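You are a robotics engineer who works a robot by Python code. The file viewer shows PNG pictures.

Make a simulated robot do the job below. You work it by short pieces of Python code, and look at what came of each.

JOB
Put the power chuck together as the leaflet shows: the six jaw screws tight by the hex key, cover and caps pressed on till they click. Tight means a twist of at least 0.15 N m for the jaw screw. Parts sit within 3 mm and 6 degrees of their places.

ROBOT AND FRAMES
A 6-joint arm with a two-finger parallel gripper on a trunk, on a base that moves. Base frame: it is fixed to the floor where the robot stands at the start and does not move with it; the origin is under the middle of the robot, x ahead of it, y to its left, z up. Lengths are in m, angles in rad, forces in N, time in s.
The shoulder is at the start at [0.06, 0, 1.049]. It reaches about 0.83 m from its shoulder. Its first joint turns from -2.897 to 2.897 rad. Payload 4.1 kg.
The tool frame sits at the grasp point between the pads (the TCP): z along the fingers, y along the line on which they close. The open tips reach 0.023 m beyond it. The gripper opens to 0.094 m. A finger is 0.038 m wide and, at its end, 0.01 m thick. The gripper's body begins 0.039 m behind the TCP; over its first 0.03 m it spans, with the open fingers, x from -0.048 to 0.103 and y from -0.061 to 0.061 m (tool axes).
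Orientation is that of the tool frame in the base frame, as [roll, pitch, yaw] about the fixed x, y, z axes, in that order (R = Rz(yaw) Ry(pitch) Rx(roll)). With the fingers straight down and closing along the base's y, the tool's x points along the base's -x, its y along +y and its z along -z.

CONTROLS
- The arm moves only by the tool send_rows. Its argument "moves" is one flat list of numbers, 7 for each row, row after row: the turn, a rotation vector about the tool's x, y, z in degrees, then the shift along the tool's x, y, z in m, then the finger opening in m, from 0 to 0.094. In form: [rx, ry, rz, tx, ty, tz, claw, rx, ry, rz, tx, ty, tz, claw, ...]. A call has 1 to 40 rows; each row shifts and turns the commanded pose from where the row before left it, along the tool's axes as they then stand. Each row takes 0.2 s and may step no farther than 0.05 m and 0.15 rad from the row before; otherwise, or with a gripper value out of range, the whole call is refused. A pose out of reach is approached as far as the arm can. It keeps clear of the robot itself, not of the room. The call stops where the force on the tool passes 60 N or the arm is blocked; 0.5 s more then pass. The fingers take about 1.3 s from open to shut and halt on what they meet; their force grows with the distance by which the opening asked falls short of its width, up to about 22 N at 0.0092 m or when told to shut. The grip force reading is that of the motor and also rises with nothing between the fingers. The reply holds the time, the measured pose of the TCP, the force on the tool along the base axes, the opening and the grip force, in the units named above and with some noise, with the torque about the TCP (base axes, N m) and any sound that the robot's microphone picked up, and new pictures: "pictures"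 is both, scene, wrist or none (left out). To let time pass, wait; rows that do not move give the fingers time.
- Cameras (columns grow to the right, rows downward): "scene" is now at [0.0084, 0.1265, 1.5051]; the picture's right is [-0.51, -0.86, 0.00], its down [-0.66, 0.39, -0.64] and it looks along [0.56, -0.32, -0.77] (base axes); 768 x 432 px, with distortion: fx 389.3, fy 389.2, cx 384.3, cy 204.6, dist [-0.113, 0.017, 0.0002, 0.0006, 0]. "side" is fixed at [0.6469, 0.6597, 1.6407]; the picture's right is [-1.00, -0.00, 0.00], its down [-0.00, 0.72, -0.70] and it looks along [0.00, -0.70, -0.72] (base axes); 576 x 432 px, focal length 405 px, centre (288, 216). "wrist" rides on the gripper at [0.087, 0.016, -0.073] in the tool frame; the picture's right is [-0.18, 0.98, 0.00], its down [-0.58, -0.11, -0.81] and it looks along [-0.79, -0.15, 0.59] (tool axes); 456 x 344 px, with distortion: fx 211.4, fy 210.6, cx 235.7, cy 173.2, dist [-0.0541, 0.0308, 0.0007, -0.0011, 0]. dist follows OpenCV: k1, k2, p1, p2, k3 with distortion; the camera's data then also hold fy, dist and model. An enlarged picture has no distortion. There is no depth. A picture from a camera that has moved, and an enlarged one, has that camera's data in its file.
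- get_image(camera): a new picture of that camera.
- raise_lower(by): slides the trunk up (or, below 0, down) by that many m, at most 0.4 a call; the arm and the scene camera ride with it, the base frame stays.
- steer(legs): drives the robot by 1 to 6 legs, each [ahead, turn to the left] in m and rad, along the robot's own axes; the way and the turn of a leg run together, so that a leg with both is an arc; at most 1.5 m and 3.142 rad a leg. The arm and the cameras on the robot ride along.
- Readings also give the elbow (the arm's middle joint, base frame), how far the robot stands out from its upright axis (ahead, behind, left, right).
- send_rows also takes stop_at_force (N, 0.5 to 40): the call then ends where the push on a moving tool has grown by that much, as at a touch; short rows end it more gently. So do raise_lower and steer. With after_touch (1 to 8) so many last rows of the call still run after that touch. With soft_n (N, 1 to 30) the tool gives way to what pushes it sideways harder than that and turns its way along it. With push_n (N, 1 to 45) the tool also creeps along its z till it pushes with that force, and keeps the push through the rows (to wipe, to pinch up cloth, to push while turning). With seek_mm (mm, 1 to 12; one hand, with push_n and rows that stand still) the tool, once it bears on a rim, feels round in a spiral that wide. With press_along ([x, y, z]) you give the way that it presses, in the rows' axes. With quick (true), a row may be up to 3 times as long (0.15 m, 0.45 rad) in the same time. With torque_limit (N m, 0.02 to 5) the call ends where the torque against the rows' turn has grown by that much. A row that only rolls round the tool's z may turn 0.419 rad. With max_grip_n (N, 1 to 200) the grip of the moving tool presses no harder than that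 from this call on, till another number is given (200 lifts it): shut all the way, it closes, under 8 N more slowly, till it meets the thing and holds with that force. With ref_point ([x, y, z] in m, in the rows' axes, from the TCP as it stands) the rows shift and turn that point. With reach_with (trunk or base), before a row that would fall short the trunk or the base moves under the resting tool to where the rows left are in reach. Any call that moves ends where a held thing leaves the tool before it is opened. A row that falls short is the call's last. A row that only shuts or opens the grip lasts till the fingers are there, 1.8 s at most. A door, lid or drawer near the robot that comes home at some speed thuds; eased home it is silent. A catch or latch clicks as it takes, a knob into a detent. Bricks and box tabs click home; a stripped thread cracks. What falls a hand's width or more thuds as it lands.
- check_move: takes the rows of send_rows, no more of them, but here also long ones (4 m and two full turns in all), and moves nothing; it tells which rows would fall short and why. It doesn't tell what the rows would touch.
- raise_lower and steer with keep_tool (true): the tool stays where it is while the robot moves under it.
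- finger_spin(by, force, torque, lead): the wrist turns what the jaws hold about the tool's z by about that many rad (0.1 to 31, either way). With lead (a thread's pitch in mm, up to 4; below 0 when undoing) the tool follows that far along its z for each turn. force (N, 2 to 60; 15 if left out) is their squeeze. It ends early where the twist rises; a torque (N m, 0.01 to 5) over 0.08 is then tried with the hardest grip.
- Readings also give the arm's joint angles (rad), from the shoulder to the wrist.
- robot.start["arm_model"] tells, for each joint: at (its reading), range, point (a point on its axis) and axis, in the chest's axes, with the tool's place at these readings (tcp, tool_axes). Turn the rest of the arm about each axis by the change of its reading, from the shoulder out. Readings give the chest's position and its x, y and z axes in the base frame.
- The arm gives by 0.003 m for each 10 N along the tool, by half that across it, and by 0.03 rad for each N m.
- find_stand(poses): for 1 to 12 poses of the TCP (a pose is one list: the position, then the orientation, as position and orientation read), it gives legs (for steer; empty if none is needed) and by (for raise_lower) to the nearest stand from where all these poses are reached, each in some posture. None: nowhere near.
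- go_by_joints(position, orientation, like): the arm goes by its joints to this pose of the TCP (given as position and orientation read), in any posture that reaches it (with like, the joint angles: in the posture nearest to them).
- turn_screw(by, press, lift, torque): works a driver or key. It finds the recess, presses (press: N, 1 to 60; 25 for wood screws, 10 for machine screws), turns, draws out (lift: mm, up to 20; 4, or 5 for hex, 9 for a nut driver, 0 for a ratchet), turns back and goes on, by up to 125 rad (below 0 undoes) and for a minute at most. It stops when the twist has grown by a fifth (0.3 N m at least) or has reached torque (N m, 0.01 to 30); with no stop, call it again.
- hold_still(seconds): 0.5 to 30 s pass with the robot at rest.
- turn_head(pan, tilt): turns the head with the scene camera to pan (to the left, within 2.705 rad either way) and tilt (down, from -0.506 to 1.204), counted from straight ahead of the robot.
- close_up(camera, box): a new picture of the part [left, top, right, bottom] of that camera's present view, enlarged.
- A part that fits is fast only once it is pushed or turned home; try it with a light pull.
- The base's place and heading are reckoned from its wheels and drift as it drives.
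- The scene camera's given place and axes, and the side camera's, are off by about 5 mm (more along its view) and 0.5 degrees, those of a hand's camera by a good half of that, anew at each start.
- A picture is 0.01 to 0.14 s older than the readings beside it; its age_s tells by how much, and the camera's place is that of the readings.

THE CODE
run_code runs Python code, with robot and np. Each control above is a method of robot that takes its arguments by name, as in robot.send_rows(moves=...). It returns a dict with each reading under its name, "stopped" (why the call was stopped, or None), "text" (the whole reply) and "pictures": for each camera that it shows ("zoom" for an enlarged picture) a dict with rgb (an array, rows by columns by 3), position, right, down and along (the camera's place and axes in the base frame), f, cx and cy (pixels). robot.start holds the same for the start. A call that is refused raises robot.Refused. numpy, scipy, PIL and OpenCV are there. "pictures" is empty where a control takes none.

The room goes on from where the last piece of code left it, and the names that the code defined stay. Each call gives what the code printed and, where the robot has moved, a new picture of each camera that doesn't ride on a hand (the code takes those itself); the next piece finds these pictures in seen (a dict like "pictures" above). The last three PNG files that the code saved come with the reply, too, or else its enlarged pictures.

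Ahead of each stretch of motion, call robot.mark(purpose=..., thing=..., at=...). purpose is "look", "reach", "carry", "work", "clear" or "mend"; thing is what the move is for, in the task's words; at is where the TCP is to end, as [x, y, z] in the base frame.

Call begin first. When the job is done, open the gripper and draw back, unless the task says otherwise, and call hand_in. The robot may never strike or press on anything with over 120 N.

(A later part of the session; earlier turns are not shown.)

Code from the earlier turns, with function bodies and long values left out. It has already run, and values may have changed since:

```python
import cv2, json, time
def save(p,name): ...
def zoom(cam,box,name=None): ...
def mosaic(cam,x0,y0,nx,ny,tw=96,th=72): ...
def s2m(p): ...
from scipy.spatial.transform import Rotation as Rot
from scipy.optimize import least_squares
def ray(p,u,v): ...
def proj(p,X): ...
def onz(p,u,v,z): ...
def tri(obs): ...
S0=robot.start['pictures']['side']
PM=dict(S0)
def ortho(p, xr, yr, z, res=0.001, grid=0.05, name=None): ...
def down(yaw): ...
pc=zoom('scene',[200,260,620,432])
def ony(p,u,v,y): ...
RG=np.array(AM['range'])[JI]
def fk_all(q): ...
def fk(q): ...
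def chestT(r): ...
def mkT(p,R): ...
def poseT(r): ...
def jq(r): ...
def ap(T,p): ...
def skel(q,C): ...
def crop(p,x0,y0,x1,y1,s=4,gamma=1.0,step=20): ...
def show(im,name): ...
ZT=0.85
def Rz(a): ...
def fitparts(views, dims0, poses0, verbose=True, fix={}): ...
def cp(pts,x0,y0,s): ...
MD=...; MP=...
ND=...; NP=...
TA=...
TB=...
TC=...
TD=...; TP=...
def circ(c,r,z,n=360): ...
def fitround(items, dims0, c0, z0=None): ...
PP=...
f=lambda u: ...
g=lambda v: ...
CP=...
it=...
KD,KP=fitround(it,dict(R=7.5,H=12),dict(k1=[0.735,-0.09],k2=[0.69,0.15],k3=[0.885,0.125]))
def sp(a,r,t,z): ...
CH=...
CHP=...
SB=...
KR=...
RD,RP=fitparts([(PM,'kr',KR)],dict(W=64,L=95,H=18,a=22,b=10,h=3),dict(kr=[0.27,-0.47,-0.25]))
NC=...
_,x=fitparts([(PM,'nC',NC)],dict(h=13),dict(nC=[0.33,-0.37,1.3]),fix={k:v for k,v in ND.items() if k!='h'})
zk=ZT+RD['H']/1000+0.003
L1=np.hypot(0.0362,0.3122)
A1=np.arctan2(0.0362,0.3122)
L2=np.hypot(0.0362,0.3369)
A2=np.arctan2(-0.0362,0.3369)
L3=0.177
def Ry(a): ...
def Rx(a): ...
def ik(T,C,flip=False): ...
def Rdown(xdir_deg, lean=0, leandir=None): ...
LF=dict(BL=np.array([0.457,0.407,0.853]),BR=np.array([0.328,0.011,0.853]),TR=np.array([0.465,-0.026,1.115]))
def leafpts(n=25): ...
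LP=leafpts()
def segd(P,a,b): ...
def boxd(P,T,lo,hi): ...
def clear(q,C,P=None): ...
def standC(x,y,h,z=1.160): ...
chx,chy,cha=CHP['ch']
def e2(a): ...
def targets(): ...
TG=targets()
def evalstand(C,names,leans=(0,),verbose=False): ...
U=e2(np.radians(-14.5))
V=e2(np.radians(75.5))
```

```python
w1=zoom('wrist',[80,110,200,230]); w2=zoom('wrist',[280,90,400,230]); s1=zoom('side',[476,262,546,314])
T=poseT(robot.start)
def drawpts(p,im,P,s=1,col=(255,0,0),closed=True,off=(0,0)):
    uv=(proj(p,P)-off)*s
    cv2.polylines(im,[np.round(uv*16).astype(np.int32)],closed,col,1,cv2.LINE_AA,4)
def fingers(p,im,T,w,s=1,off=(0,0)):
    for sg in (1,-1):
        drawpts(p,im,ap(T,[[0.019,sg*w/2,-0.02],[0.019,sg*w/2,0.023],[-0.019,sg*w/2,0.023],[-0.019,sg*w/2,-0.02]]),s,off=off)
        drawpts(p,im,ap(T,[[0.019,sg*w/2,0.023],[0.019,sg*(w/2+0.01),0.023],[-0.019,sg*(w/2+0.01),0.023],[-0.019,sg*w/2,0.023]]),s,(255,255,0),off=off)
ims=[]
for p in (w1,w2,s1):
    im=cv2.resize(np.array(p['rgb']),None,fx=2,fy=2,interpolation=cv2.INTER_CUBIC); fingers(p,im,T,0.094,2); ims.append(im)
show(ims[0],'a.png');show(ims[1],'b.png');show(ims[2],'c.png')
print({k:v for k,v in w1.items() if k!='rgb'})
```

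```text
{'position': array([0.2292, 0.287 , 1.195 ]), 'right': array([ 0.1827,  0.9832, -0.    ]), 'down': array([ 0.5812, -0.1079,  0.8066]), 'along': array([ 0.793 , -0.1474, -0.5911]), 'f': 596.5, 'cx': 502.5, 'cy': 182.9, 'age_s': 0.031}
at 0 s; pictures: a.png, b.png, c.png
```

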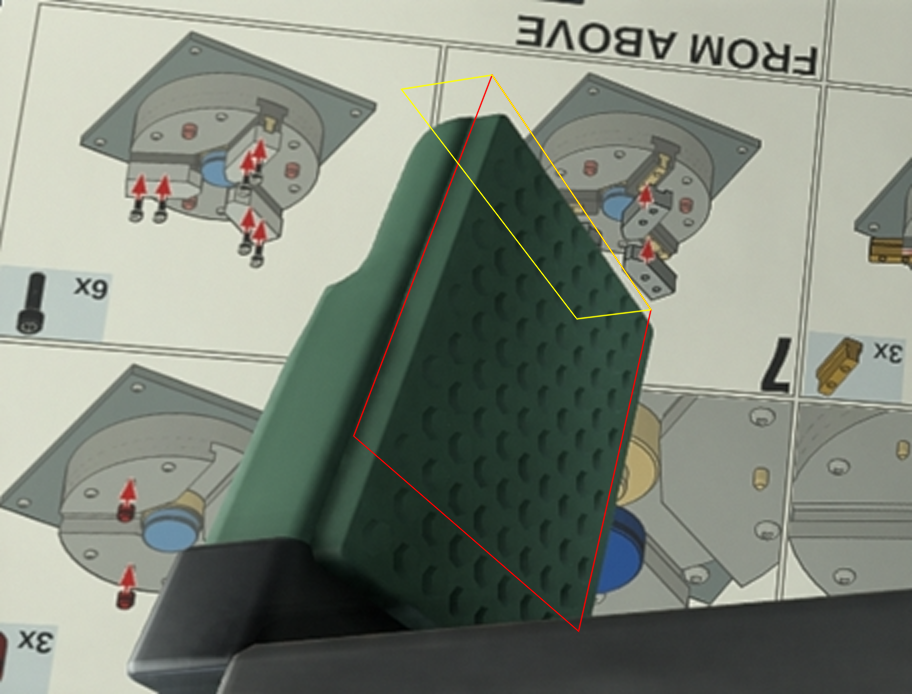

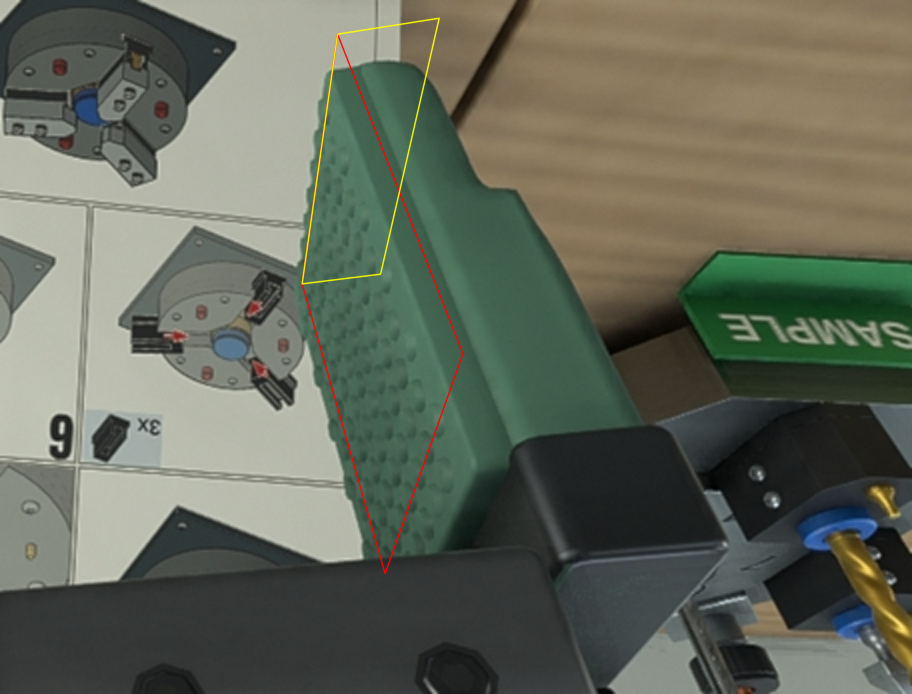

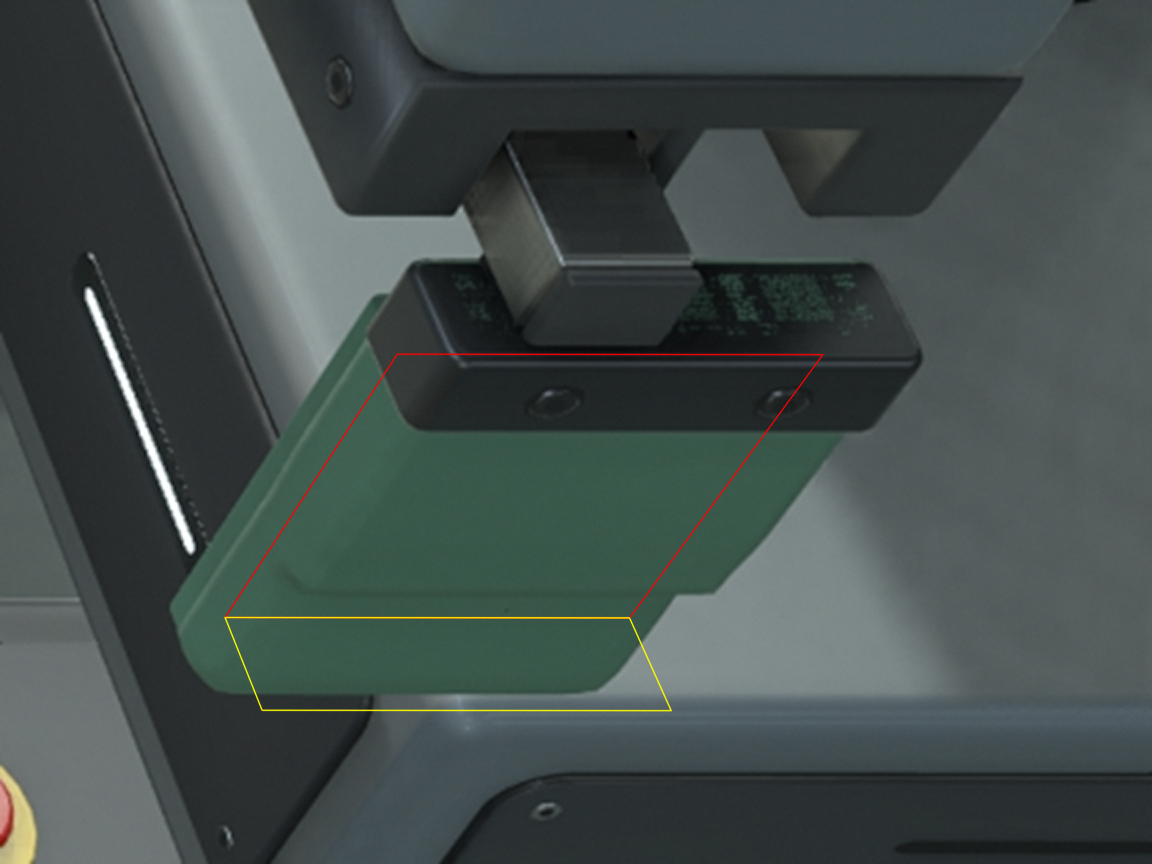

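```python
print(onz(pc,565,335,0.883),onz(pc,640,432,0.883),onz(pc,385,205,0.883),onz(pc,195,432,0.883))
ps3=zoom('side',[450,190,576,340]); print(onz(ps3,248,51,0.883))
# refine leaflet corners with fine picks
show(crop(PM,1300,1440,1440,1580,4),'a.png'); show(crop(PM,1720,2000,1840,2120,4),'b.png')
def simlegs(legs,s=(0,0,0)):
    x,y,h=s; out=[]
    for d,a in legs:
        for i in range(40):
            x+=d/40*np.cos(h+a/80); y+=d/40*np.sin(h+a/80); h+=a/40; out.append((x,y,h))
    return np.array(out)
def platclear(path):
    return min(boxd(LP,standC(x,y,h,0),[-0.2,-0.19,0.90],[0.192,0.19,1.0]) for x,y,h in path)
for legs in ([[0.03,1.0],[0.10,0],[0.03,-1.314],[0.06,0]],[[0.0,1.0],[0.12,0],[0.03,-1.314],[0.06,0]],[[0.0,0.95],[0.125,0],[0.0,-1.264],[0.075,0]]):
    P=simlegs(legs); s=P[-1,:2]+0.06*e2(P[-1,2]); print(P[-1],'shoulder u,v',s@U,s@V,platclear(P),platclear(P[:-40]))
```

```text
[ 0.0186 -0.106   0.883 ] [-0.0617 -0.1091  0.883 ] [ 0.1889 -0.0355  0.883 ] [0.1136 0.1906 0.883 ]
[ 0.186  -0.1048  0.883 ]
[ 0.1626  0.0888 -0.314 ] shoulder u,v 0.19508499297265558 0.12301781000299764 0.010915940144888888 0.010915940144888888
[ 0.1482  0.0918 -0.314 ] shoulder u,v 0.18034547316692995 0.12234399613961672 0.023881991585478313 0.023881991585478313
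[ 0.144   0.0785 -0.314 ] shoulder u,v 0.1796860253124926 0.10842342247571737 0.023341319973267136 0.023341319973267136
at 0 s; pictures: a.png, b.png
```

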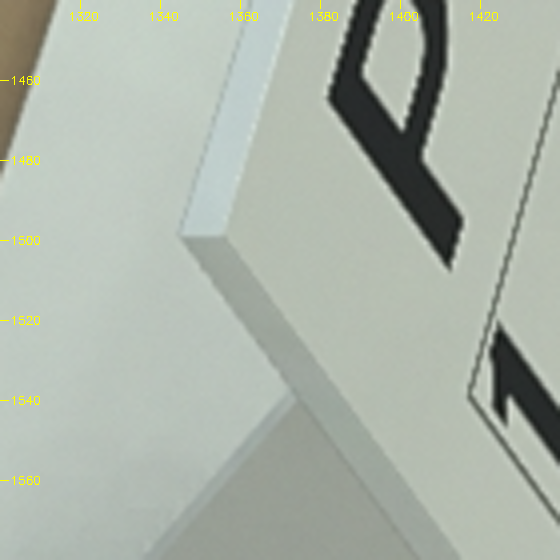

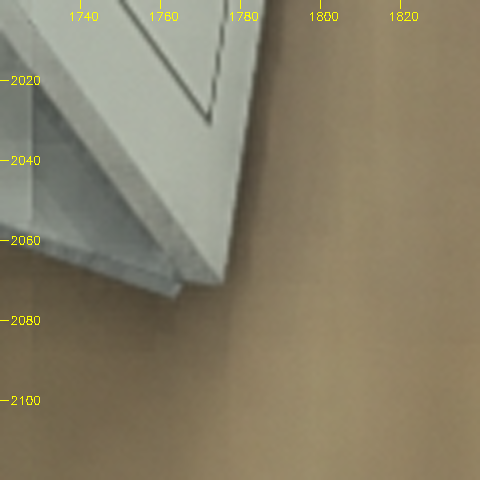

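```python
def lres(x):
    bx,by,a,w,h,t=x; BL=np.array([bx,by,0.854]); ev=np.array([*e2(a-np.pi/2),0]); eu=np.array([*e2(a),0]); up=h*(np.sin(t)*eu+np.cos(t)*np.array([0,0,1]))
    return BL,BL+w*ev,BL+up,BL+w*ev+up
s=least_squares(lambda x:(proj(PM,lres(x))-[[1775.5,2071],[1922,1055],[1356.5,1499],[1664,488]]).ravel(),[0.457,0.407,-0.31,0.42,0.3,0.5]); print(s.x,s.fun,lres(s.x))
LF=dict(zip(['BL','BR','TL','TR'],lres(s.x))); LP=leafpts()
for u,v in ((0.18,0.12),(0.19,0.13),(0.195,0.13)):
    s_=u*U+v*V; h=np.radians(-18); c=s_-0.06*e2(h)
    o=evalstand(standC(*c,h),TG,leans=(0,15,-15,25,-25,35,-35))[1]
    print(u,v,c,platclear([(*c,h)]),{k:(float(a[0]),)+tuple(a[1:3]) for k,a in o.items() if a[0]<0.06})
```

```text
[ 0.4576  0.4089 -0.319   0.4205  0.2986  0.5185] [-0.0028 -0.723   0.189   0.5935 -0.1108  0.6422  0.0061 -0.6064] (array([0.4576, 0.4089, 0.854 ]), array([0.3258, 0.0096, 0.854 ]), array([0.5982, 0.3625, 1.1134]), array([ 0.4663, -0.0368,  1.1134]))
0.18 0.12 [0.1472 0.0897] 0.025017222753618982 {'p': (0.056, 138, 15), 'k2': (0.056, -261, 0), 'k3': (0.038, -175, 35), 'mA': (0.056, 163, 15), 'tA': (0.045, 194, 25), 'tB': (0.007, 79, -15), 'tC': (0.017, 111, 25)}
0.19 0.13 [0.1594 0.0968] 0.017884765900988198 {'p': (0.056, 137, 15), 'k3': (0.05, -176, 35), 'mA': (0.056, 163, 15), 'tA': (0.052, 194, 25), 'tB': (0.01, 79, -15), 'tC': (0.032, 111, 25)}
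0.195 0.13 [0.1643 0.0956] 0.013113235689368978 {'p': (0.056, 137, 15), 'k3': (0.05, -176, 35), 'mA': (0.056, 163, 15), 'tA': (0.056, 194, 15), 'tB': (0.01, 259, 15), 'tC': (0.036, 291, -25)}
at 0 s; pictures: none, as the robot has not moved
```

```python
legs=[[0.02,1.0],[0.117,0],[0.02,-1.316],[0.04,0]]
P=simlegs(legs); print(P[-1],P[-1,:2]+0.03*e2(P[-1,2]),platclear(P))
robot.mark(purpose='reach',thing='plunger (stand at the bench)',at=[0.52,0.26,1.235])
r=robot.raise_lower(by=0.11); print(r['text'])
r=robot.steer(legs=legs); print(r['text'])
```

```text
[ 0.1356  0.1014 -0.316 ] [0.1641 0.0921] 0.014896257179004677
t: 1.9
position: [0.3176, 0.2696, 1.2325]
orientation: [-3.141, 0.0, 3.142]
contact_force: [0.0, -0.2, -0.8]
torque: [0.01, 0.0, 0.02]
gripper_width: 0.0941
gripper_force: 0.1
joint angles: [-0.808, 0.009, 0.0, 1.847, 0.0, 1.286, 0.808]
elbow: [0.0844, 0.0291, 1.4699]
trunk travel left (down, up): [-0.589, 0.001]
robot x, y, heading: [0.0, 0.0024, 0.001]
stands out: [0.37, 0.255, 0.33, 0.268]
chest position: [0.0007, -0.0002, 1.1585]
chest axes: [[1.0, 0.0, 0.0001], [0.0, 1.0, -0.0001], [-0.0001, 0.0001, 1.0]]
head pan, tilt: [-0.529, 0.873]
t: 9.8
position: [0.5187, 0.2585, 1.2337]
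orientation: [3.141, -0.001, 2.823]
contact_force: [0.5, -0.1, -0.1]
torque: [0.0, -0.02, -0.01]
gripper_width: 0.0941
gripper_force: 0.0
joint angles: [-0.806, 0.007, 0.0, 1.848, 0.0, 1.288, 0.806]
elbow: [0.2242, 0.103, 1.4695]
trunk travel left (down, up): [-0.588, 0.002]
robot x, y, heading: [0.1355, 0.1044, -0.32]
stands out: [0.37, 0.259, 0.329, 0.268]
chest position: [0.1324, 0.1025, 1.1577]
chest axes: [[0.9492, -0.3148, 0.0004], [0.3148, 0.9492, -0.0001], [-0.0004, 0.0002, 1.0]]
head pan, tilt: [-0.529, 0.873]
at 10 s; pictures: scene, side
```

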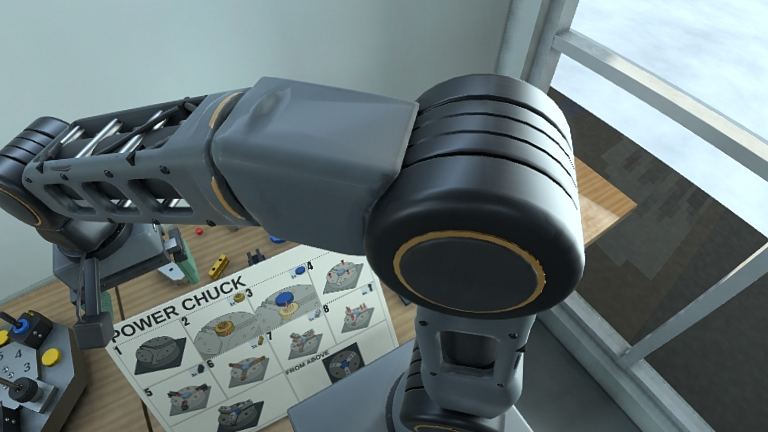

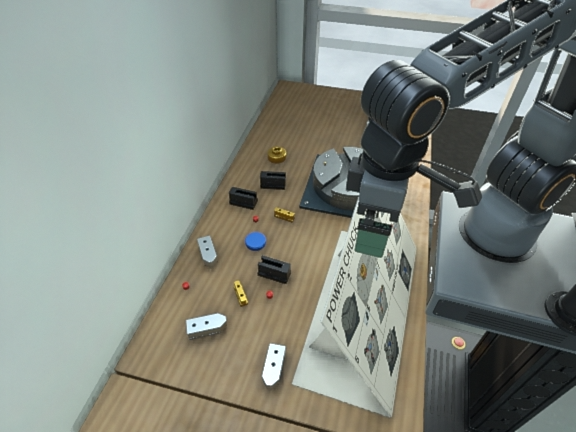

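```python
C=chestT(r)
p=zoom('side',[400,180,520,330]); im=cv2.resize(np.array(p['rgb']),None,fx=2,fy=2,interpolation=cv2.INTER_CUBIC)
for z in (-0.167,-0.25):
    drawpts(p,im,ap(C,[[0.0,0.19,z],[0.19,0.19,z],[0.19,-0.107,z],[0,-0.107,z]]),2,closed=False)
show(im,'a.png')
def mosaic2(cam,x0,y0,nx,ny,tw,th):
    return np.vstack([np.hstack([zoom(cam,[x0+i*tw,y0+j*th,x0+(i+1)*tw,y0+(j+1)*th])['rgb'] for i in range(nx)]) for j in range(ny)])
a=zoom('scene',[190,262,318,334])['rgb']; b=zoom('scene',[290,255,418,327])['rgb']; c=zoom('scene',[160,360,288,432])['rgb']; d=zoom('scene',[270,320,398,392])['rgb']
show(np.vstack([np.hstack([a,b]),np.hstack([c,d])]),'b.png')
```

```text
at 10 s; pictures: a.png, b.png
```

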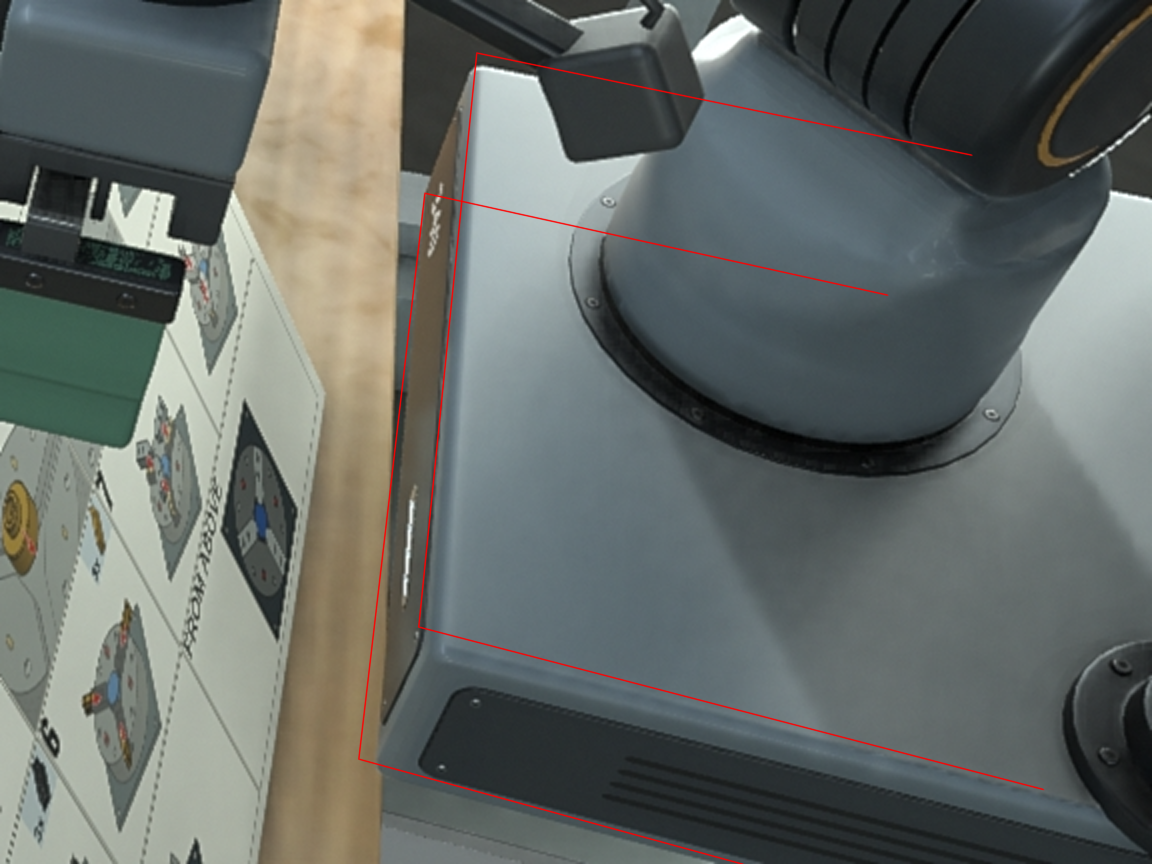

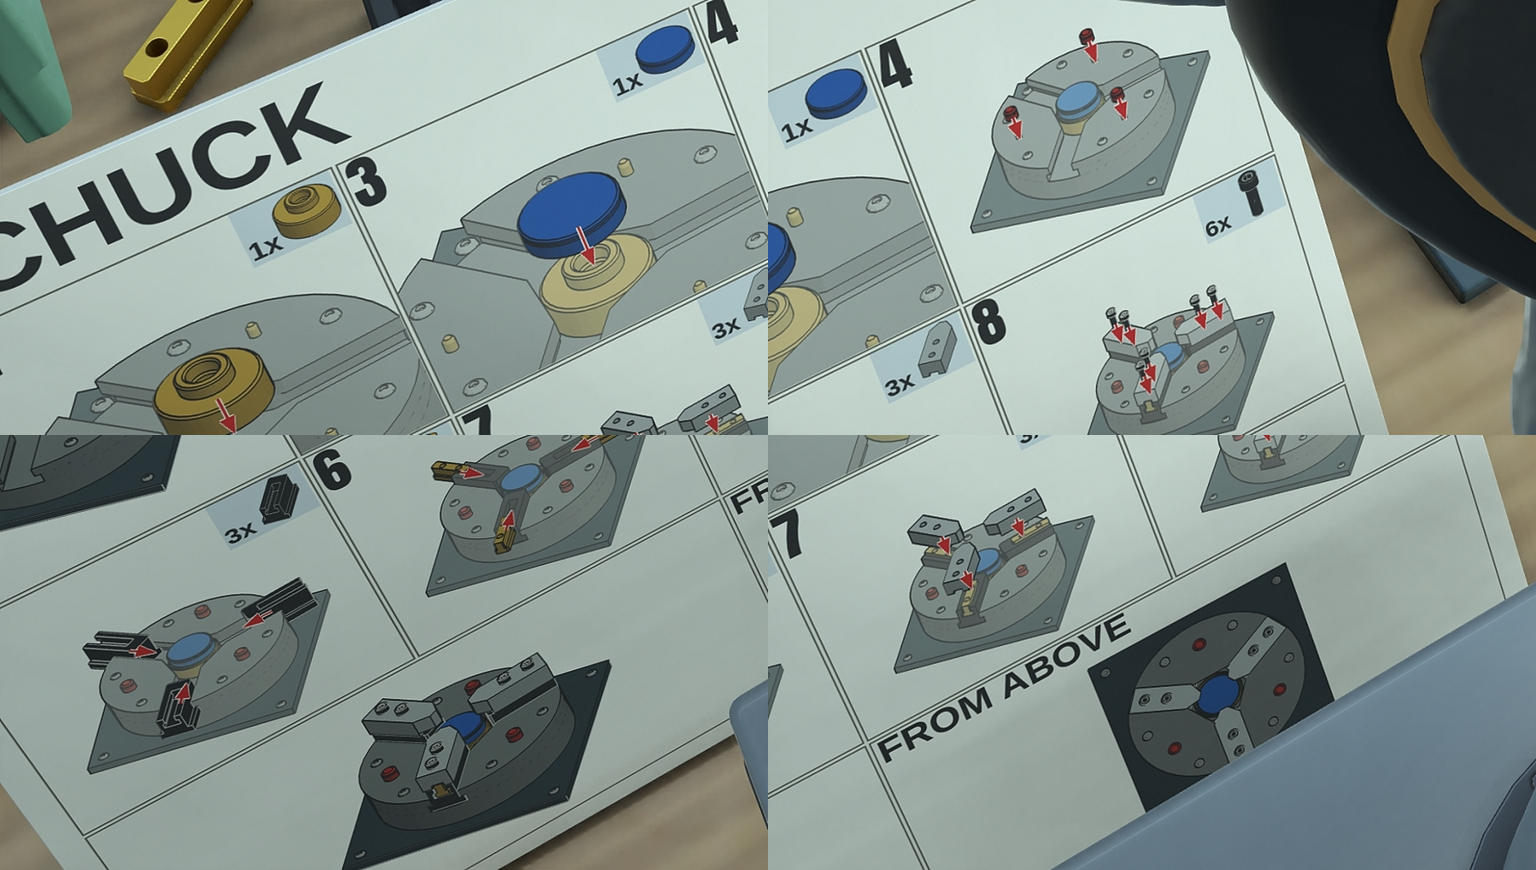

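```python
FA=zoom('scene',[315,335,375,395])
r=robot.steer(legs=[[0.031,0]]); print(r['text'])
for i in range(5):
    g=robot.get_image(camera='wrist'); p=g['pictures']['wrist']; print(p['position'],p['along'],p['right'])
print(g.keys())
save(p,'a.png'); save(FA,'b.png')
print(platclear([(r['chest position'][0],r['chest position'][1],r['robot x, y, heading'][2])]))
```

```text
t: 11.0
position: [0.5474, 0.2483, 1.2332]
orientation: [3.141, -0.001, 2.821]
contact_force: [0.3, 0.7, 0.6]
torque: [0.0, 0.02, 0.02]
gripper_width: 0.0941
gripper_force: 0.1
joint angles: [-0.806, 0.007, 0.0, 1.848, 0.0, 1.288, 0.806]
elbow: [0.2547, 0.091, 1.4678]
trunk travel left (down, up): [-0.588, 0.002]
robot x, y, heading: [0.1628, 0.0956, -0.323]
stands out: [0.37, 0.258, 0.329, 0.268]
chest position: [0.1629, 0.0928, 1.1586]
chest axes: [[0.9488, -0.3159, 0.0004], [0.3159, 0.9488, -0.0001], [-0.0003, 0.0002, 1.0]]
head pan, tilt: [-0.529, 0.873]
[0.4707 0.2907 1.3052] [ 0.7044 -0.3925 -0.5915] [ 0.4861  0.874  -0.0011]
[0.4707 0.2907 1.3052] [ 0.7044 -0.3925 -0.5915] [ 0.4861  0.874  -0.0011]
[0.4707 0.2907 1.3052] [ 0.7044 -0.3925 -0.5915] [ 0.4861  0.874  -0.0011]
[0.4707 0.2907 1.3052] [ 0.7044 -0.3925 -0.5915] [ 0.4861  0.874  -0.0011]
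[0.4707 0.2907 1.3052] [ 0.7044 -0.3925 -0.5915] [ 0.4861  0.874  -0.0011]
dict_keys(['stopped', 'text', 'taken', 'pictures'])
0.012965257558150162
at 11 s; pictures: scene, side, a.png, b.png
```

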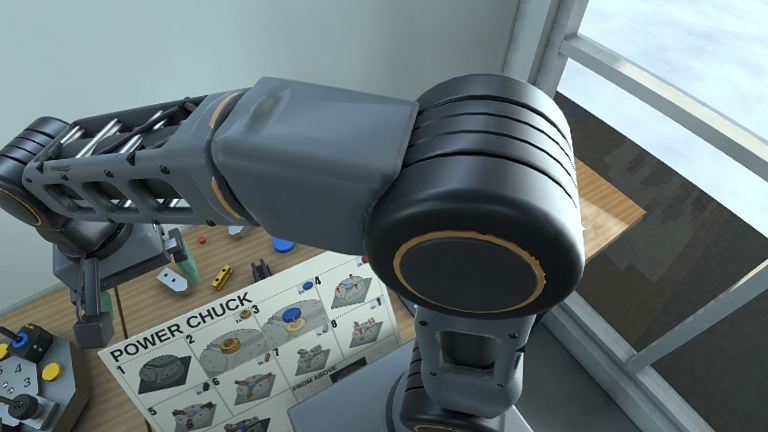

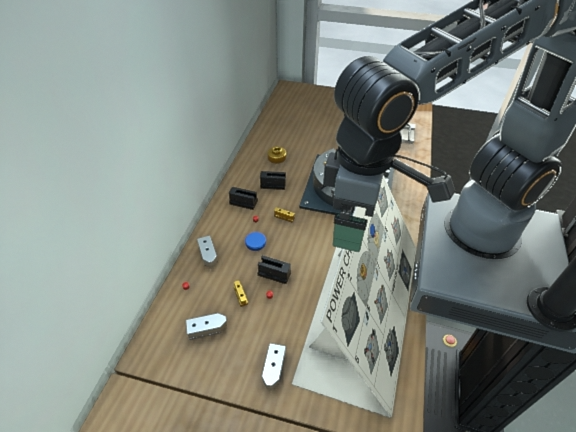

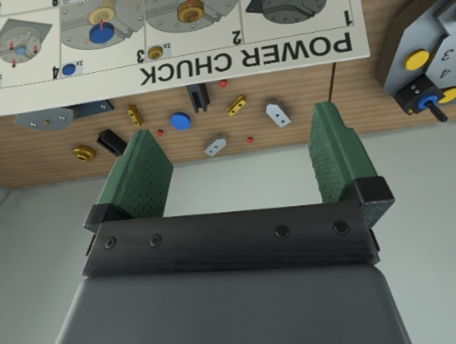

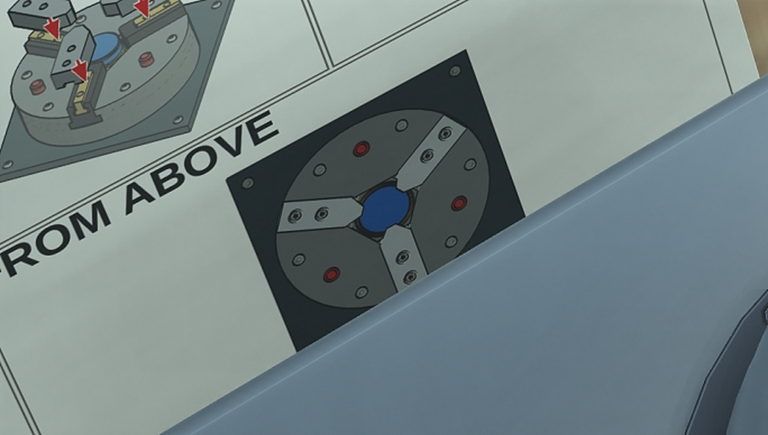

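```python
lib = r'''
import numpy as np, cv2, time
from scipy.spatial.transform import Rotation as Rot, Slerp
from scipy.optimize import least_squares
from scipy.ndimage import map_coordinates, gaussian_filter
inv=np.linalg.inv
def camT(p):
    R=np.stack([p['right'],p['down'],p['along']],1); u,_,vt=np.linalg.svd(R); return mkT(p['position'],u@vt)
def withT(p,T):
    q=dict(p); q['position']=T[:3,3];q['right']=T[:3,0];q['down']=T[:3,1];q['along']=T[:3,2]; return q
def dT(v): return mkT(v[:3],Rot.from_rotvec(v[3:6]).as_matrix())
def bigpic(cam,box,scale=4):
    # stitched, undistorted enlargement of a box of the present view
    Wn,Hn={'wrist':(456,344),'side':(576,432),'scene':(768,432)}[cam]
    tw,th=Wn/scale,Hn/scale
    x0,y0,x1,y1=box; x0=max(x0,0);y0=max(y0,0);x1=min(x1,Wn);y1=min(y1,Hn)
    nx=max(1,int(np.ceil((x1-x0-tw)/(0.85*tw)))+1); ny=max(1,int(np.ceil((y1-y0-th)/(0.85*th)))+1)
    xs=np.linspace(x0,max(x0,x1-tw),nx); ys=np.linspace(y0,max(y0,y1-th),ny)
    tiles=[zoom(cam,[min(x,Wn-tw),min(y,Hn-th),min(x+tw,Wn),min(y+th,Hn)]) for y in ys for x in xs]
    f=np.median([t['f'] for t in tiles])
    ext=np.array([[-t['cx']/t['f'],-t['cy']/t['f'],(t['rgb'].shape[1]-t['cx'])/t['f'],(t['rgb'].shape[0]-t['cy'])/t['f']] for t in tiles])
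    lo=ext[:,:2].min(0);hi=ext[:,2:].max(0); W,H=((hi-lo)*f).astype(int); cx,cy=-lo*f
    acc=np.zeros((H,W,3),np.float32); ws=np.zeros((H,W),np.float32)
    for t in tiles:
        h,w=t['rgb'].shape[:2]; s=f/t['f']
        A=np.float32([[s,0,cx-0.5-s*(t['cx']-0.5)],[0,s,cy-0.5-s*(t['cy']-0.5)]])
        wt=np.minimum.outer(np.minimum(np.arange(h),np.arange(h)[::-1]),np.minimum(np.arange(w),np.arange(w)[::-1])).astype(np.float32); wt=np.minimum(wt,40)**2+1e-3
        im=cv2.warpAffine(np.asarray(t['rgb']).astype(np.float32),A,(W,H),flags=cv2.INTER_CUBIC,borderMode=cv2.BORDER_REPLICATE); wv=cv2.warpAffine(wt,A,(W,H))
        acc+=im*wv[...,None]; ws+=wv
    q={k:tiles[0][k] for k in ('position','right','down','along')}; q.update(f=f,cx=cx,cy=cy,cam=cam,rgb=np.clip(acc/np.maximum(ws,1e-6)[...,None],0,255).astype(np.uint8),valid=ws>0.5)
    return q
class Mdl:
    def __init__(s): s.P=[];s.D=[];s.sol=[];s.cyl=[]
    def seg(s,a,b,n=8):
        a=np.array(a,float);b=np.array(b,float);t=np.linspace(0.1,0.9,n)[:,None]; s.P.append(a+t*(b-a)); s.D.append(np.tile((b-a)/np.linalg.norm(b-a),(n,1)))
    def poly(s,pts,z,n=8,closed=True):
        for i in range(len(pts)-(0 if closed else 1)):
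            a,b=pts[i],pts[(i+1)%len(pts)]; s.seg([*a[:2],z],[*b[:2],z],n[i] if hasattr(n,'__len__') else n)
    def arc(s,c,r,z,n=32,a0=0,a1=360):
        a=np.radians(a0+(np.arange(n)+0.5)/n*(a1-a0)); s.P.append(np.stack([c[0]+r*np.cos(a),c[1]+r*np.sin(a),np.full(n,z,float)],1)); s.D.append(np.stack([-np.sin(a),np.cos(a),0*a],1))
    def prism(s,pts,z0,z1):
        p=np.array(pts,float)[:,:2]; e=np.roll(p,-1,0)-p
        if np.sum(p[:,0]*e[:,1]-p[:,1]*e[:,0])<0: p=p[::-1]; e=np.roll(p,-1,0)-p
        n=np.stack([e[:,1],-e[:,0],0*e[:,0]],1); n/=np.linalg.norm(n,axis=1)[:,None]
        s.sol.append((np.vstack([n,[0,0,1],[0,0,-1]]),np.r_[np.sum(n[:,:2]*p,1),z1,-z0]/1000))
    def box(s,x0,x1,y0,y1,z0,z1): s.prism([(x0,y0),(x1,y0),(x1,y1),(x0,y1)],z0,z1)
    def can(s,c,r,z0,z1,sil=6):
        a=np.arange(24)*np.pi/12; s.prism(np.stack([c[0]+r*np.cos(a),c[1]+r*np.sin(a)],1),z0,z1)
        if sil: s.cyl.append((c,r,z0,z1,sil))
    def pts(s,eye):
        P=list(s.P);D=list(s.D); e=eye*1000
        for c,r,z0,z1,n in s.cyl:
            d=e[:2]-np.array(c[:2]); L=np.linalg.norm(d); a=np.arctan2(d[1],d[0]); b=np.arccos(min(1,r/L))
            for g in (a+b,a-b):
                P.append(np.stack([np.full(n,c[0]+r*np.cos(g)),np.full(n,c[1]+r*np.sin(g)),z0+np.linspace(.15,.85,n)*(z1-z0)],1)); D.append(np.tile([0,0,1.],(n,1)))
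        if not P: return np.zeros((0,3)),np.zeros((0,3))
        return np.vstack(P)/1000,np.vstack(D)
def hidden(Pw,eye,objs,eps=0.00035):
    hid=np.zeros(len(Pw),bool)
    for m,T in objs:
        Q=(Pw-T[:3,3])@T[:3,:3]; e=(eye-T[:3,3])@T[:3,:3]; D=e-Q
        for N,d in m.sol:
            num=(d-eps)-Q@N.T; den=D@N.T
            with np.errstate(divide='ignore',invalid='ignore'): t=num/den
            t1=np.where(den>0,t,1).min(1); t0=np.where(den<0,t,0).max(1)
            hid|=(np.maximum(t0,0)<np.minimum(t1,1))&~np.any((np.abs(den)<1e-12)&(num<0),1)
    return hid
def edgepts(cam,objs):
    P=[];D=[];I=[]
    for i,(m,T) in enumerate(objs):
        p,d=m.pts((np.array(cam['position'])-T[:3,3])@T[:3,:3]); P.append(ap(T,p) if len(p) else p);D.append(d@T[:3,:3].T);I.append(np.full(len(p),i))
    return np.vstack(P),np.vstack(D),np.concatenate(I)
def feat(cam):
    if '_f' not in cam:
        im=(np.asarray(cam['rgb']).astype(np.float32)/255)**0.6*255; cam['_f']=[gaussian_filter(im[...,c],0.9) for c in range(3)]
    return cam['_f']
def match(cam,F,objs,R,gmin=1.5):
    P,D,I=edgepts(cam,objs); eye=np.array(cam['position']); uv=proj(cam,P); t=proj(cam,P+1e-4*D)-uv; tl=np.linalg.norm(t,axis=1)+1e-12; t/=tl[:,None]; n=np.stack([-t[:,1],t[:,0]],1)
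    H,W=F[0].shape; dep=(P-eye)@cam['along']
    ok=(dep>0.02)&(uv[:,0]>R+3)&(uv[:,0]<W-R-3)&(uv[:,1]>R+3)&(uv[:,1]<H-R-3)
    ok[ok]&=~hidden(P[ok],eye,objs)
    idx=np.where(ok)[0]; s=np.arange(-R-1,R+1.01,0.5)
    if not len(idx): return idx,np.zeros((0,2)),np.zeros((0,2)),np.zeros(0),idx
    G=0
    for Fc in F:
        pr=0
        for o in (-1.5,0,1.5):
            c=uv[idx,None,:]+s[None,:,None]*n[idx,None,:]+o*t[idx,None,:]-0.5
            pr=pr+map_coordinates(Fc,[c[...,1],c[...,0]],order=1,mode='nearest')/3
        G=G+np.gradient(pr,0.5,axis=1)**2/3
    G=np.sqrt(G); pk=np.zeros_like(G,bool); pk[:,1:-1]=(G[:,1:-1]>=G[:,:-2])&(G[:,1:-1]>=G[:,2:])
    sc=np.where(pk&(G>gmin),np.sqrt(G)*np.exp(-0.5*(s/(0.7*R))**2),0); j=sc.argmax(1); good=sc.max(1)>0; j=np.clip(j,1,len(s)-2); ar=np.arange(len(j))
    a,b,c=G[ar,j-1],G[ar,j],G[ar,j+1]; off=s[j]+0.5*np.clip(0.5*(a-c)/np.minimum(a-2*b+c,-1e-9),-1,1)
    return idx[good],(uv[idx]+off[:,None]*n[idx])[good],n[idx][good],np.minimum(1,b[good]/5),idx
def efit(views,par,sig,radii=(14,9,6,4,3),verbose=True,extra=None):
    # views: list of (picture, fn(par)->(cam,objs)); par: dict of values; sig: dict name->prior sigma (free ones)
    names=list(sig); x0=np.concatenate([np.atleast_1d(par[k]).astype(float) for k in names]); sg=np.concatenate([np.broadcast_to(sig[k],np.atleast_1d(par[k]).shape).astype(float) for k in names])
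    def unpack(x):
        d=dict(par);i=0
        for k in names:
            n=np.size(par[k]); d[k]=x[i:i+n] if np.ndim(par[k]) else x[i]; i+=n
        return d
    z=np.zeros(len(x0))
    for R in radii:
        d=unpack(x0+z*sg); Ms=[]
        for pic,fn in views:
            cam,objs=fn(d); Ms.append(match(cam,feat(pic),objs,R))
        def res(z):
            d=unpack(x0+z*sg); o=[]
            for (pic,fn),(idx,tg,n,w,_) in zip(views,Ms):
                cam,objs=fn(d); P,_,_=edgepts(cam,objs); o.append(np.sum((proj(cam,P[idx])-tg)*n,1))
            return np.concatenate(o)
        w=np.concatenate([m[3] for m in Ms]); r=res(z); J=np.stack([(res(z+1e-3*e)-r)/1e-3 for e in np.eye(len(z))],1); c=max(0.8,R/4); dz=np.zeros(len(z))
        if extra is not None:
            ex=lambda z:np.atleast_1d(extra(unpack(x0+z*sg))); re=ex(z); Je=np.stack([(ex(z+1e-3*e)-re)/1e-3 for e in np.eye(len(z))],1)
        else: re=np.zeros(0);Je=np.zeros((0,len(z)))
        for it in range(12):
            ww=w/(1+((r+J@dz)/c)**2)/(c*c)/4
            A=J.T@(J*ww[:,None])+np.eye(len(z))+Je.T@Je; dz=np.linalg.solve(A,-J.T@(ww*r)-z-Je.T@re)
        z=z+dz; rr=r+J@dz
    d=unpack(x0+z*sg); sd=unpack(np.sqrt(np.diag(inv(A)))*sg)
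    if verbose:
        i=0;st=[]
        for m in Ms:
            e=np.abs(rr[i:i+len(m[0])]); i+=len(m[0]); st.append('%d/%d med%.2f'%((e<1.5).sum(),len(m[4]),np.median(e) if len(e) else -1))
        print('fit:',st)
    d['_sd']={k:sd[k] for k in names}
    return d
def overlay(cam,objs,name=None,box=None,gamma=0.7,s=1,maxw=1100):
    im=((np.asarray(cam['rgb'])/255.)**gamma*255).astype(np.uint8); P,D,I=edgepts(cam,objs); eye=np.array(cam['position'])
    ok=((P-eye)@cam['along']>0.02); ok[ok]&=~hidden(P[ok],eye,objs); uv=proj(cam,P[ok])
    if box is None: box=[0,0,im.shape[1],im.shape[0]]
    box=[int(max(0,box[0])),int(max(0,box[1])),int(min(im.shape[1],box[2])),int(min(im.shape[0],box[3]))]
    s=min(s,maxw/(box[2]-box[0])); im=cv2.resize(im[box[1]:box[3],box[0]:box[2]],None,fx=s,fy=s,interpolation=cv2.INTER_AREA if s<1 else cv2.INTER_CUBIC)
    cols=[(255,0,0),(0,255,0),(255,0,255),(0,255,255),(255,128,0)]
    for (u,v),i in zip((uv-box[:2])*s-0.5,I[ok]):
        if abs(u)<1e4 and abs(v)<1e4: cv2.circle(im,(int(round(u*8)),int(round(v*8))),9,cols[i%5],-1,cv2.LINE_AA,3)
    if name: show(im,name)
    return im
# ---------- models (mm)
def m_chuck(d):
    m=Mdl(); R,w,w2,ri,Ht,Hm,Hf=[d[k] for k in ('cR','cw','cw2','cri','cHt','cHm','cHf')]; ro=np.sqrt(R*R-w*w/4); ro2=np.sqrt(R*R-w2*w2/4); da=np.degrees(np.arcsin(w/2/R))
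    for a in (60,180,300):
        b=a+120; pts=[sp(a,ro,w/2,0),sp(a,ri,w/2,0),sp(b,ri,-w/2,0),sp(b,ro,-w/2,0)]
        m.poly(pts,Ht,[16,10,16],False); m.poly(pts,Hm,[8,5,8],False); m.arc((0,0),R,Ht,30,a+da,b-da)
        for p in (pts[0],pts[3]): m.seg([*p[:2],Hm],[*p[:2],Ht],4)
        p2=[sp(a,ro2,w2/2,0),sp(a,ri+3,w2/2,0),sp(b,ri+3,-w2/2,0),sp(b,ro2,-w2/2,0)]
        for p in (p2[0],p2[3]): m.seg([*p[:2],Hf],[*p[:2],Hm],4)
        m.seg(sp(a,ro2,w2/2,Hf),sp(a,45,w2/2,Hf),6); m.seg(sp(a,ro2,-w2/2,Hf),sp(a,45,-w2/2,Hf),6)
        m.arc((0,0),R,Hf,8,a-10,a+10)
        rim=[(R*np.cos(g),R*np.sin(g),0) for g in np.radians(np.linspace(b-13,a+13,12))]
        m.prism(pts+rim,Hm,Ht); m.prism(p2+rim,Hf,Hm)
        c=sp(a+60,d['crn'],0,0); m.can(c,d['cnr'],Ht,d['cHn']-1,4); m.arc(c,d['cnr'],Ht,8)
    m.can((0,0),R,d['chb'],Hf,6); m.arc((0,0),R,d['chb'],60); B=d['cB']; sq=[(B,B),(-B,B),(-B,-B),(B,-B)]
    m.box(-B,B,-B,B,0,d['chb']); m.poly(sq,d['chb'],12); m.poly(sq,0,12)
    return m
def m_plunger(d):
    m=Mdl(); R,H,r,Hb=d['pR'],d['pH'],d['pr'],d['pHb']; c=d['pc']
    m.can((0,0),R,1,H-c,6); m.can((0,0),R-c,1,H,0); m.can((0,0),r,H,Hb-1,4); m.arc((0,0),R,H-c,48); m.arc((0,0),R,0.5,40); m.arc((0,0),r,H,24); m.arc((0,0),r,Hb-1,24); m.arc((0,0),d['ph'],Hb-1,24); return m
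def m_cover(d):
    m=Mdl(); R,H=d['vR'],d['vH']; m.can((0,0),R,0,H-1,5); m.arc((0,0),R,0,48); m.arc((0,0),R,H-1,48); return m
def m_cap(d):
    m=Mdl(); R,H=d['kR'],d['kH']; m.can((0,0),R,0,H,6); m.arc((0,0),R,0,24); m.arc((0,0),R,H,24); return m
def m_master(d):
    m=Mdl(); L,W,Wf,H,hf,ws,wt,hl,hs,Ls=[d['m'+k] for k in ('L','W','Wf','H','hf','ws','wt','hl','hs','Ls')]; c,cf=1.6,2.5
    top=[(0,-W/2),(L-c,-W/2),(L,-W/2+c),(L,W/2-c),(L-c,W/2),(0,W/2),(0,ws/2),(Ls,ws/2),(Ls,-ws/2),(0,-ws/2)]
    m.poly(top,H,[14,1,8,1,14,3,10,4,10,3]); fl=[(0,-Wf/2),(L-cf,-Wf/2),(L,-Wf/2+cf),(L,Wf/2-cf),(L-cf,Wf/2),(0,Wf/2)]
    m.poly(fl,0,[12,1,10,1,12,10]); m.poly(fl,hf,[10,1,0,1,10],False)
    for sg in (1,-1):
        m.seg((0,sg*W/2,hf),(0,sg*W/2,H),7); m.seg((0,sg*Wf/2,0),(0,sg*Wf/2,hf),3); m.seg((0,sg*W/2,hf),(0,sg*Wf/2,hf),2); m.seg((0,sg*ws/2,hl),(0,sg*ws/2,H),3); m.seg((0,sg*wt/2,hs),(0,sg*wt/2,hl),3)
        m.seg((L-c,sg*W/2,hf),(L-c,sg*W/2,H),5); m.seg((L-cf,sg*Wf/2,0),(L-cf,sg*Wf/2,hf),3); m.seg((0,sg*W/2,hf),(L-c,sg*W/2,hf),6)
        m.box(0,Ls,*sorted([sg*ws/2,sg*W/2]),hl,H); m.box(0,Ls,*sorted([sg*wt/2,sg*W/2]),hs-1,hl+1)
    m.seg((0,-wt/2,hs),(0,wt/2,hs),6); m.prism(fl,0,hf); m.box(0,Ls+1,-W/2,W/2,hf-1,hs); m.prism([(Ls,-W/2)]+top[1:5]+[(Ls,W/2)],hf-1,H); return m
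def octa(L,W,c): return [(-L/2+c,-W/2),(L/2-c,-W/2),(L/2,-W/2+c),(L/2,W/2-c),(L/2-c,W/2),(-L/2+c,W/2),(-L/2,W/2-c),(-L/2,-W/2+c)]
def m_nut(d):
    m=Mdl(); L,W,Wf,H,hf=[d['n'+k] for k in ('L','W','Wf','H','hf')]; a=octa(L,W,1.5);b=octa(L,Wf,2)
    m.poly(a,H,[12,1,4,1,12,1,4,1]); m.poly(b,0,[12,1,5,1,12,1,5,1]); m.poly(b,hf,[8,1,0,1,8,1,0,1]); m.prism(a,hf-1,H); m.prism(b,0,hf)
    for i in (0,1,4,5): m.seg((*a[i],hf),(*a[i],H),4); m.seg((*b[i],0),(*b[i],hf),2)
    for x in (-13,13): m.arc((x,0),d['nhr'],H,16)
    return m
def m_top(d):
    m=Mdl(); L,Lb,W,H,hr,n,g=[d['t'+k] for k in ('L','Lb','W','H','hr','n','g')]; o=[(0,-W/2),(Lb,-W/2),(L,-n/2),(L,n/2),(Lb,W/2),(0,W/2)]
    m.poly(o,H,[14,6,4,6,14,10]); m.poly(o[1:5],hr,[5,3,5],False); m.prism(o,hr,H)
    for sg in (1,-1):
        m.seg((0,sg*W/2,0),(Lb,sg*W/2,0),10); m.seg((0,sg*W/2,0),(0,sg*W/2,H),6); m.seg((Lb,sg*W/2,0),(Lb,sg*W/2,H),5); m.seg((L,sg*n/2,hr),(L,sg*n/2,H),4)
        m.seg((0,sg*W/2,0),(0,sg*g/2,0),4); m.seg((0,sg*g/2,0),(0,sg*g/2,hr),3); m.box(0,Lb,*sorted([sg*g/2,sg*W/2]),0,hr+1)
    m.seg((0,-g/2,hr),(0,g/2,hr),4)
    for x in (d['th1'],d['th1']+26): m.arc((x,0),d['thr'],H,20)
    return m
def m_hand(w):
    m=Mdl(); h=w*500
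    for sg in (1,-1):
        m.box(-21,21,*sorted([sg*(h-1),sg*(h+12)]),-30,24); m.box(-22,22,*sorted([sg*(h-1),sg*(h+19)]),-40,9)
    m.box(-30,31,-48,48,-110,-37); return m
def m_leaf():
    m=Mdl(); m.box(-3,424,-3,302,-6,1); ex=LF['BR']-LF['BL'];ey=LF['TL']-LF['BL'];ex/=np.linalg.norm(ex);ey/=np.linalg.norm(ey)
    return m,mkT(LF['BL'],np.stack([ex,ey,np.cross(ex,ey)],1))
def pT(v,z): return mkT([v[0],v[1],z],Rz(v[2] if len(v)>2 else 0))
'''
open('lib.py','w').write(lib); exec(lib)
D=dict(cR=104.8,cw=29.3,cw2=40.,cri=34.1,cHt=68.2,cHm=57.1,cHf=45.3,crn=76.,cnr=3.3,cHn=78.,chb=10.,cB=119.,pR=29.5,pH=22.9,pr=15.,pHb=33.4,pc=1.5,ph=9.1,vR=26.2,vH=13.,kR=7.4,kH=10.8,nhr=4.,thr=4.5,tg=13.)
D.update({'m'+k:float(v) for k,v in MD.items()}); D.update({'n'+k:float(v) for k,v in ND.items()}); D.update({'t'+k:float(v) for k,v in TD.items()})
POS=dict(ch=CHP['ch'],p=PP['p'],c=CP['c'],**KP,**MP,**NP,**TP)
MF=dict(ch=m_chuck,p=m_plunger,c=m_cover,k=m_cap,m=m_master,n=m_nut,t=m_top)
def mof(k): return MF[k] if k in MF else MF[k[0]]
LEAF=m_leaf()
def sidefn(d): return PM,[(mof(k)(d),pT(d['P'+k],ZT)) for k in POS]+[LEAF]
par=dict(D); par.update({'P'+k:np.array(v) for k,v in POS.items()})
t0=time.time()
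o=efit([(PM,sidefn)],par,{'P'+k:([0.002,0.002,0.02][:len(v)]) for k,v in POS.items()},radii=(4,3))
print(time.time()-t0)
for k in POS: print(k,o['P'+k],(o['P'+k]-POS[k])*1000)
overlay(*sidefn(o),'a.png',box=[760,400,1840,1320]);
```

```text
fit: ['1691/1959 med0.41']
4.692030191421509
ch [ 0.4711 -0.22   -0.2549] [0.0283 0.1686 1.343 ]
p [ 0.6836 -0.3606] [0.3241 0.5387]
c [ 0.7304 -0.0094] [ 0.3373 -0.1806]
k1 [ 0.7348 -0.0881] [ 0.1036 -0.0568]
k2 [0.6894 0.1491] [0.0985 0.0036]
k3 [0.8837 0.1256] [0.1504 0.0661]
mA [ 0.7383 -0.1456 -0.3062] [ 0.0506  0.4084 -1.0604]
mB [ 0.6557 -0.2289 -0.0694] [0.1601 0.1771 3.5022]
mC [0.7137 0.0747 2.7864] [0.0734 0.3318 1.4512]
nA [ 0.6581 -0.0996 -0.4335] [0.0573 0.3528 0.024 ]
nB [0.7551 0.1489 1.9497] [-0.0263  0.0617 -3.0034]
nC [ 0.3298 -0.3722  1.3187] [  0.0739   0.253  -11.7403]
tA [0.8571 0.2414 3.3859] [-0.0996  0.2821  3.8223]
tB [0.6683 0.2809 1.386 ] [0.0928 0.0322 1.5063]
tC [ 0.8583 -0.0046  1.9296] [-0.2658  0.0434 -4.7773]
at 11 s; pictures: a.png
```

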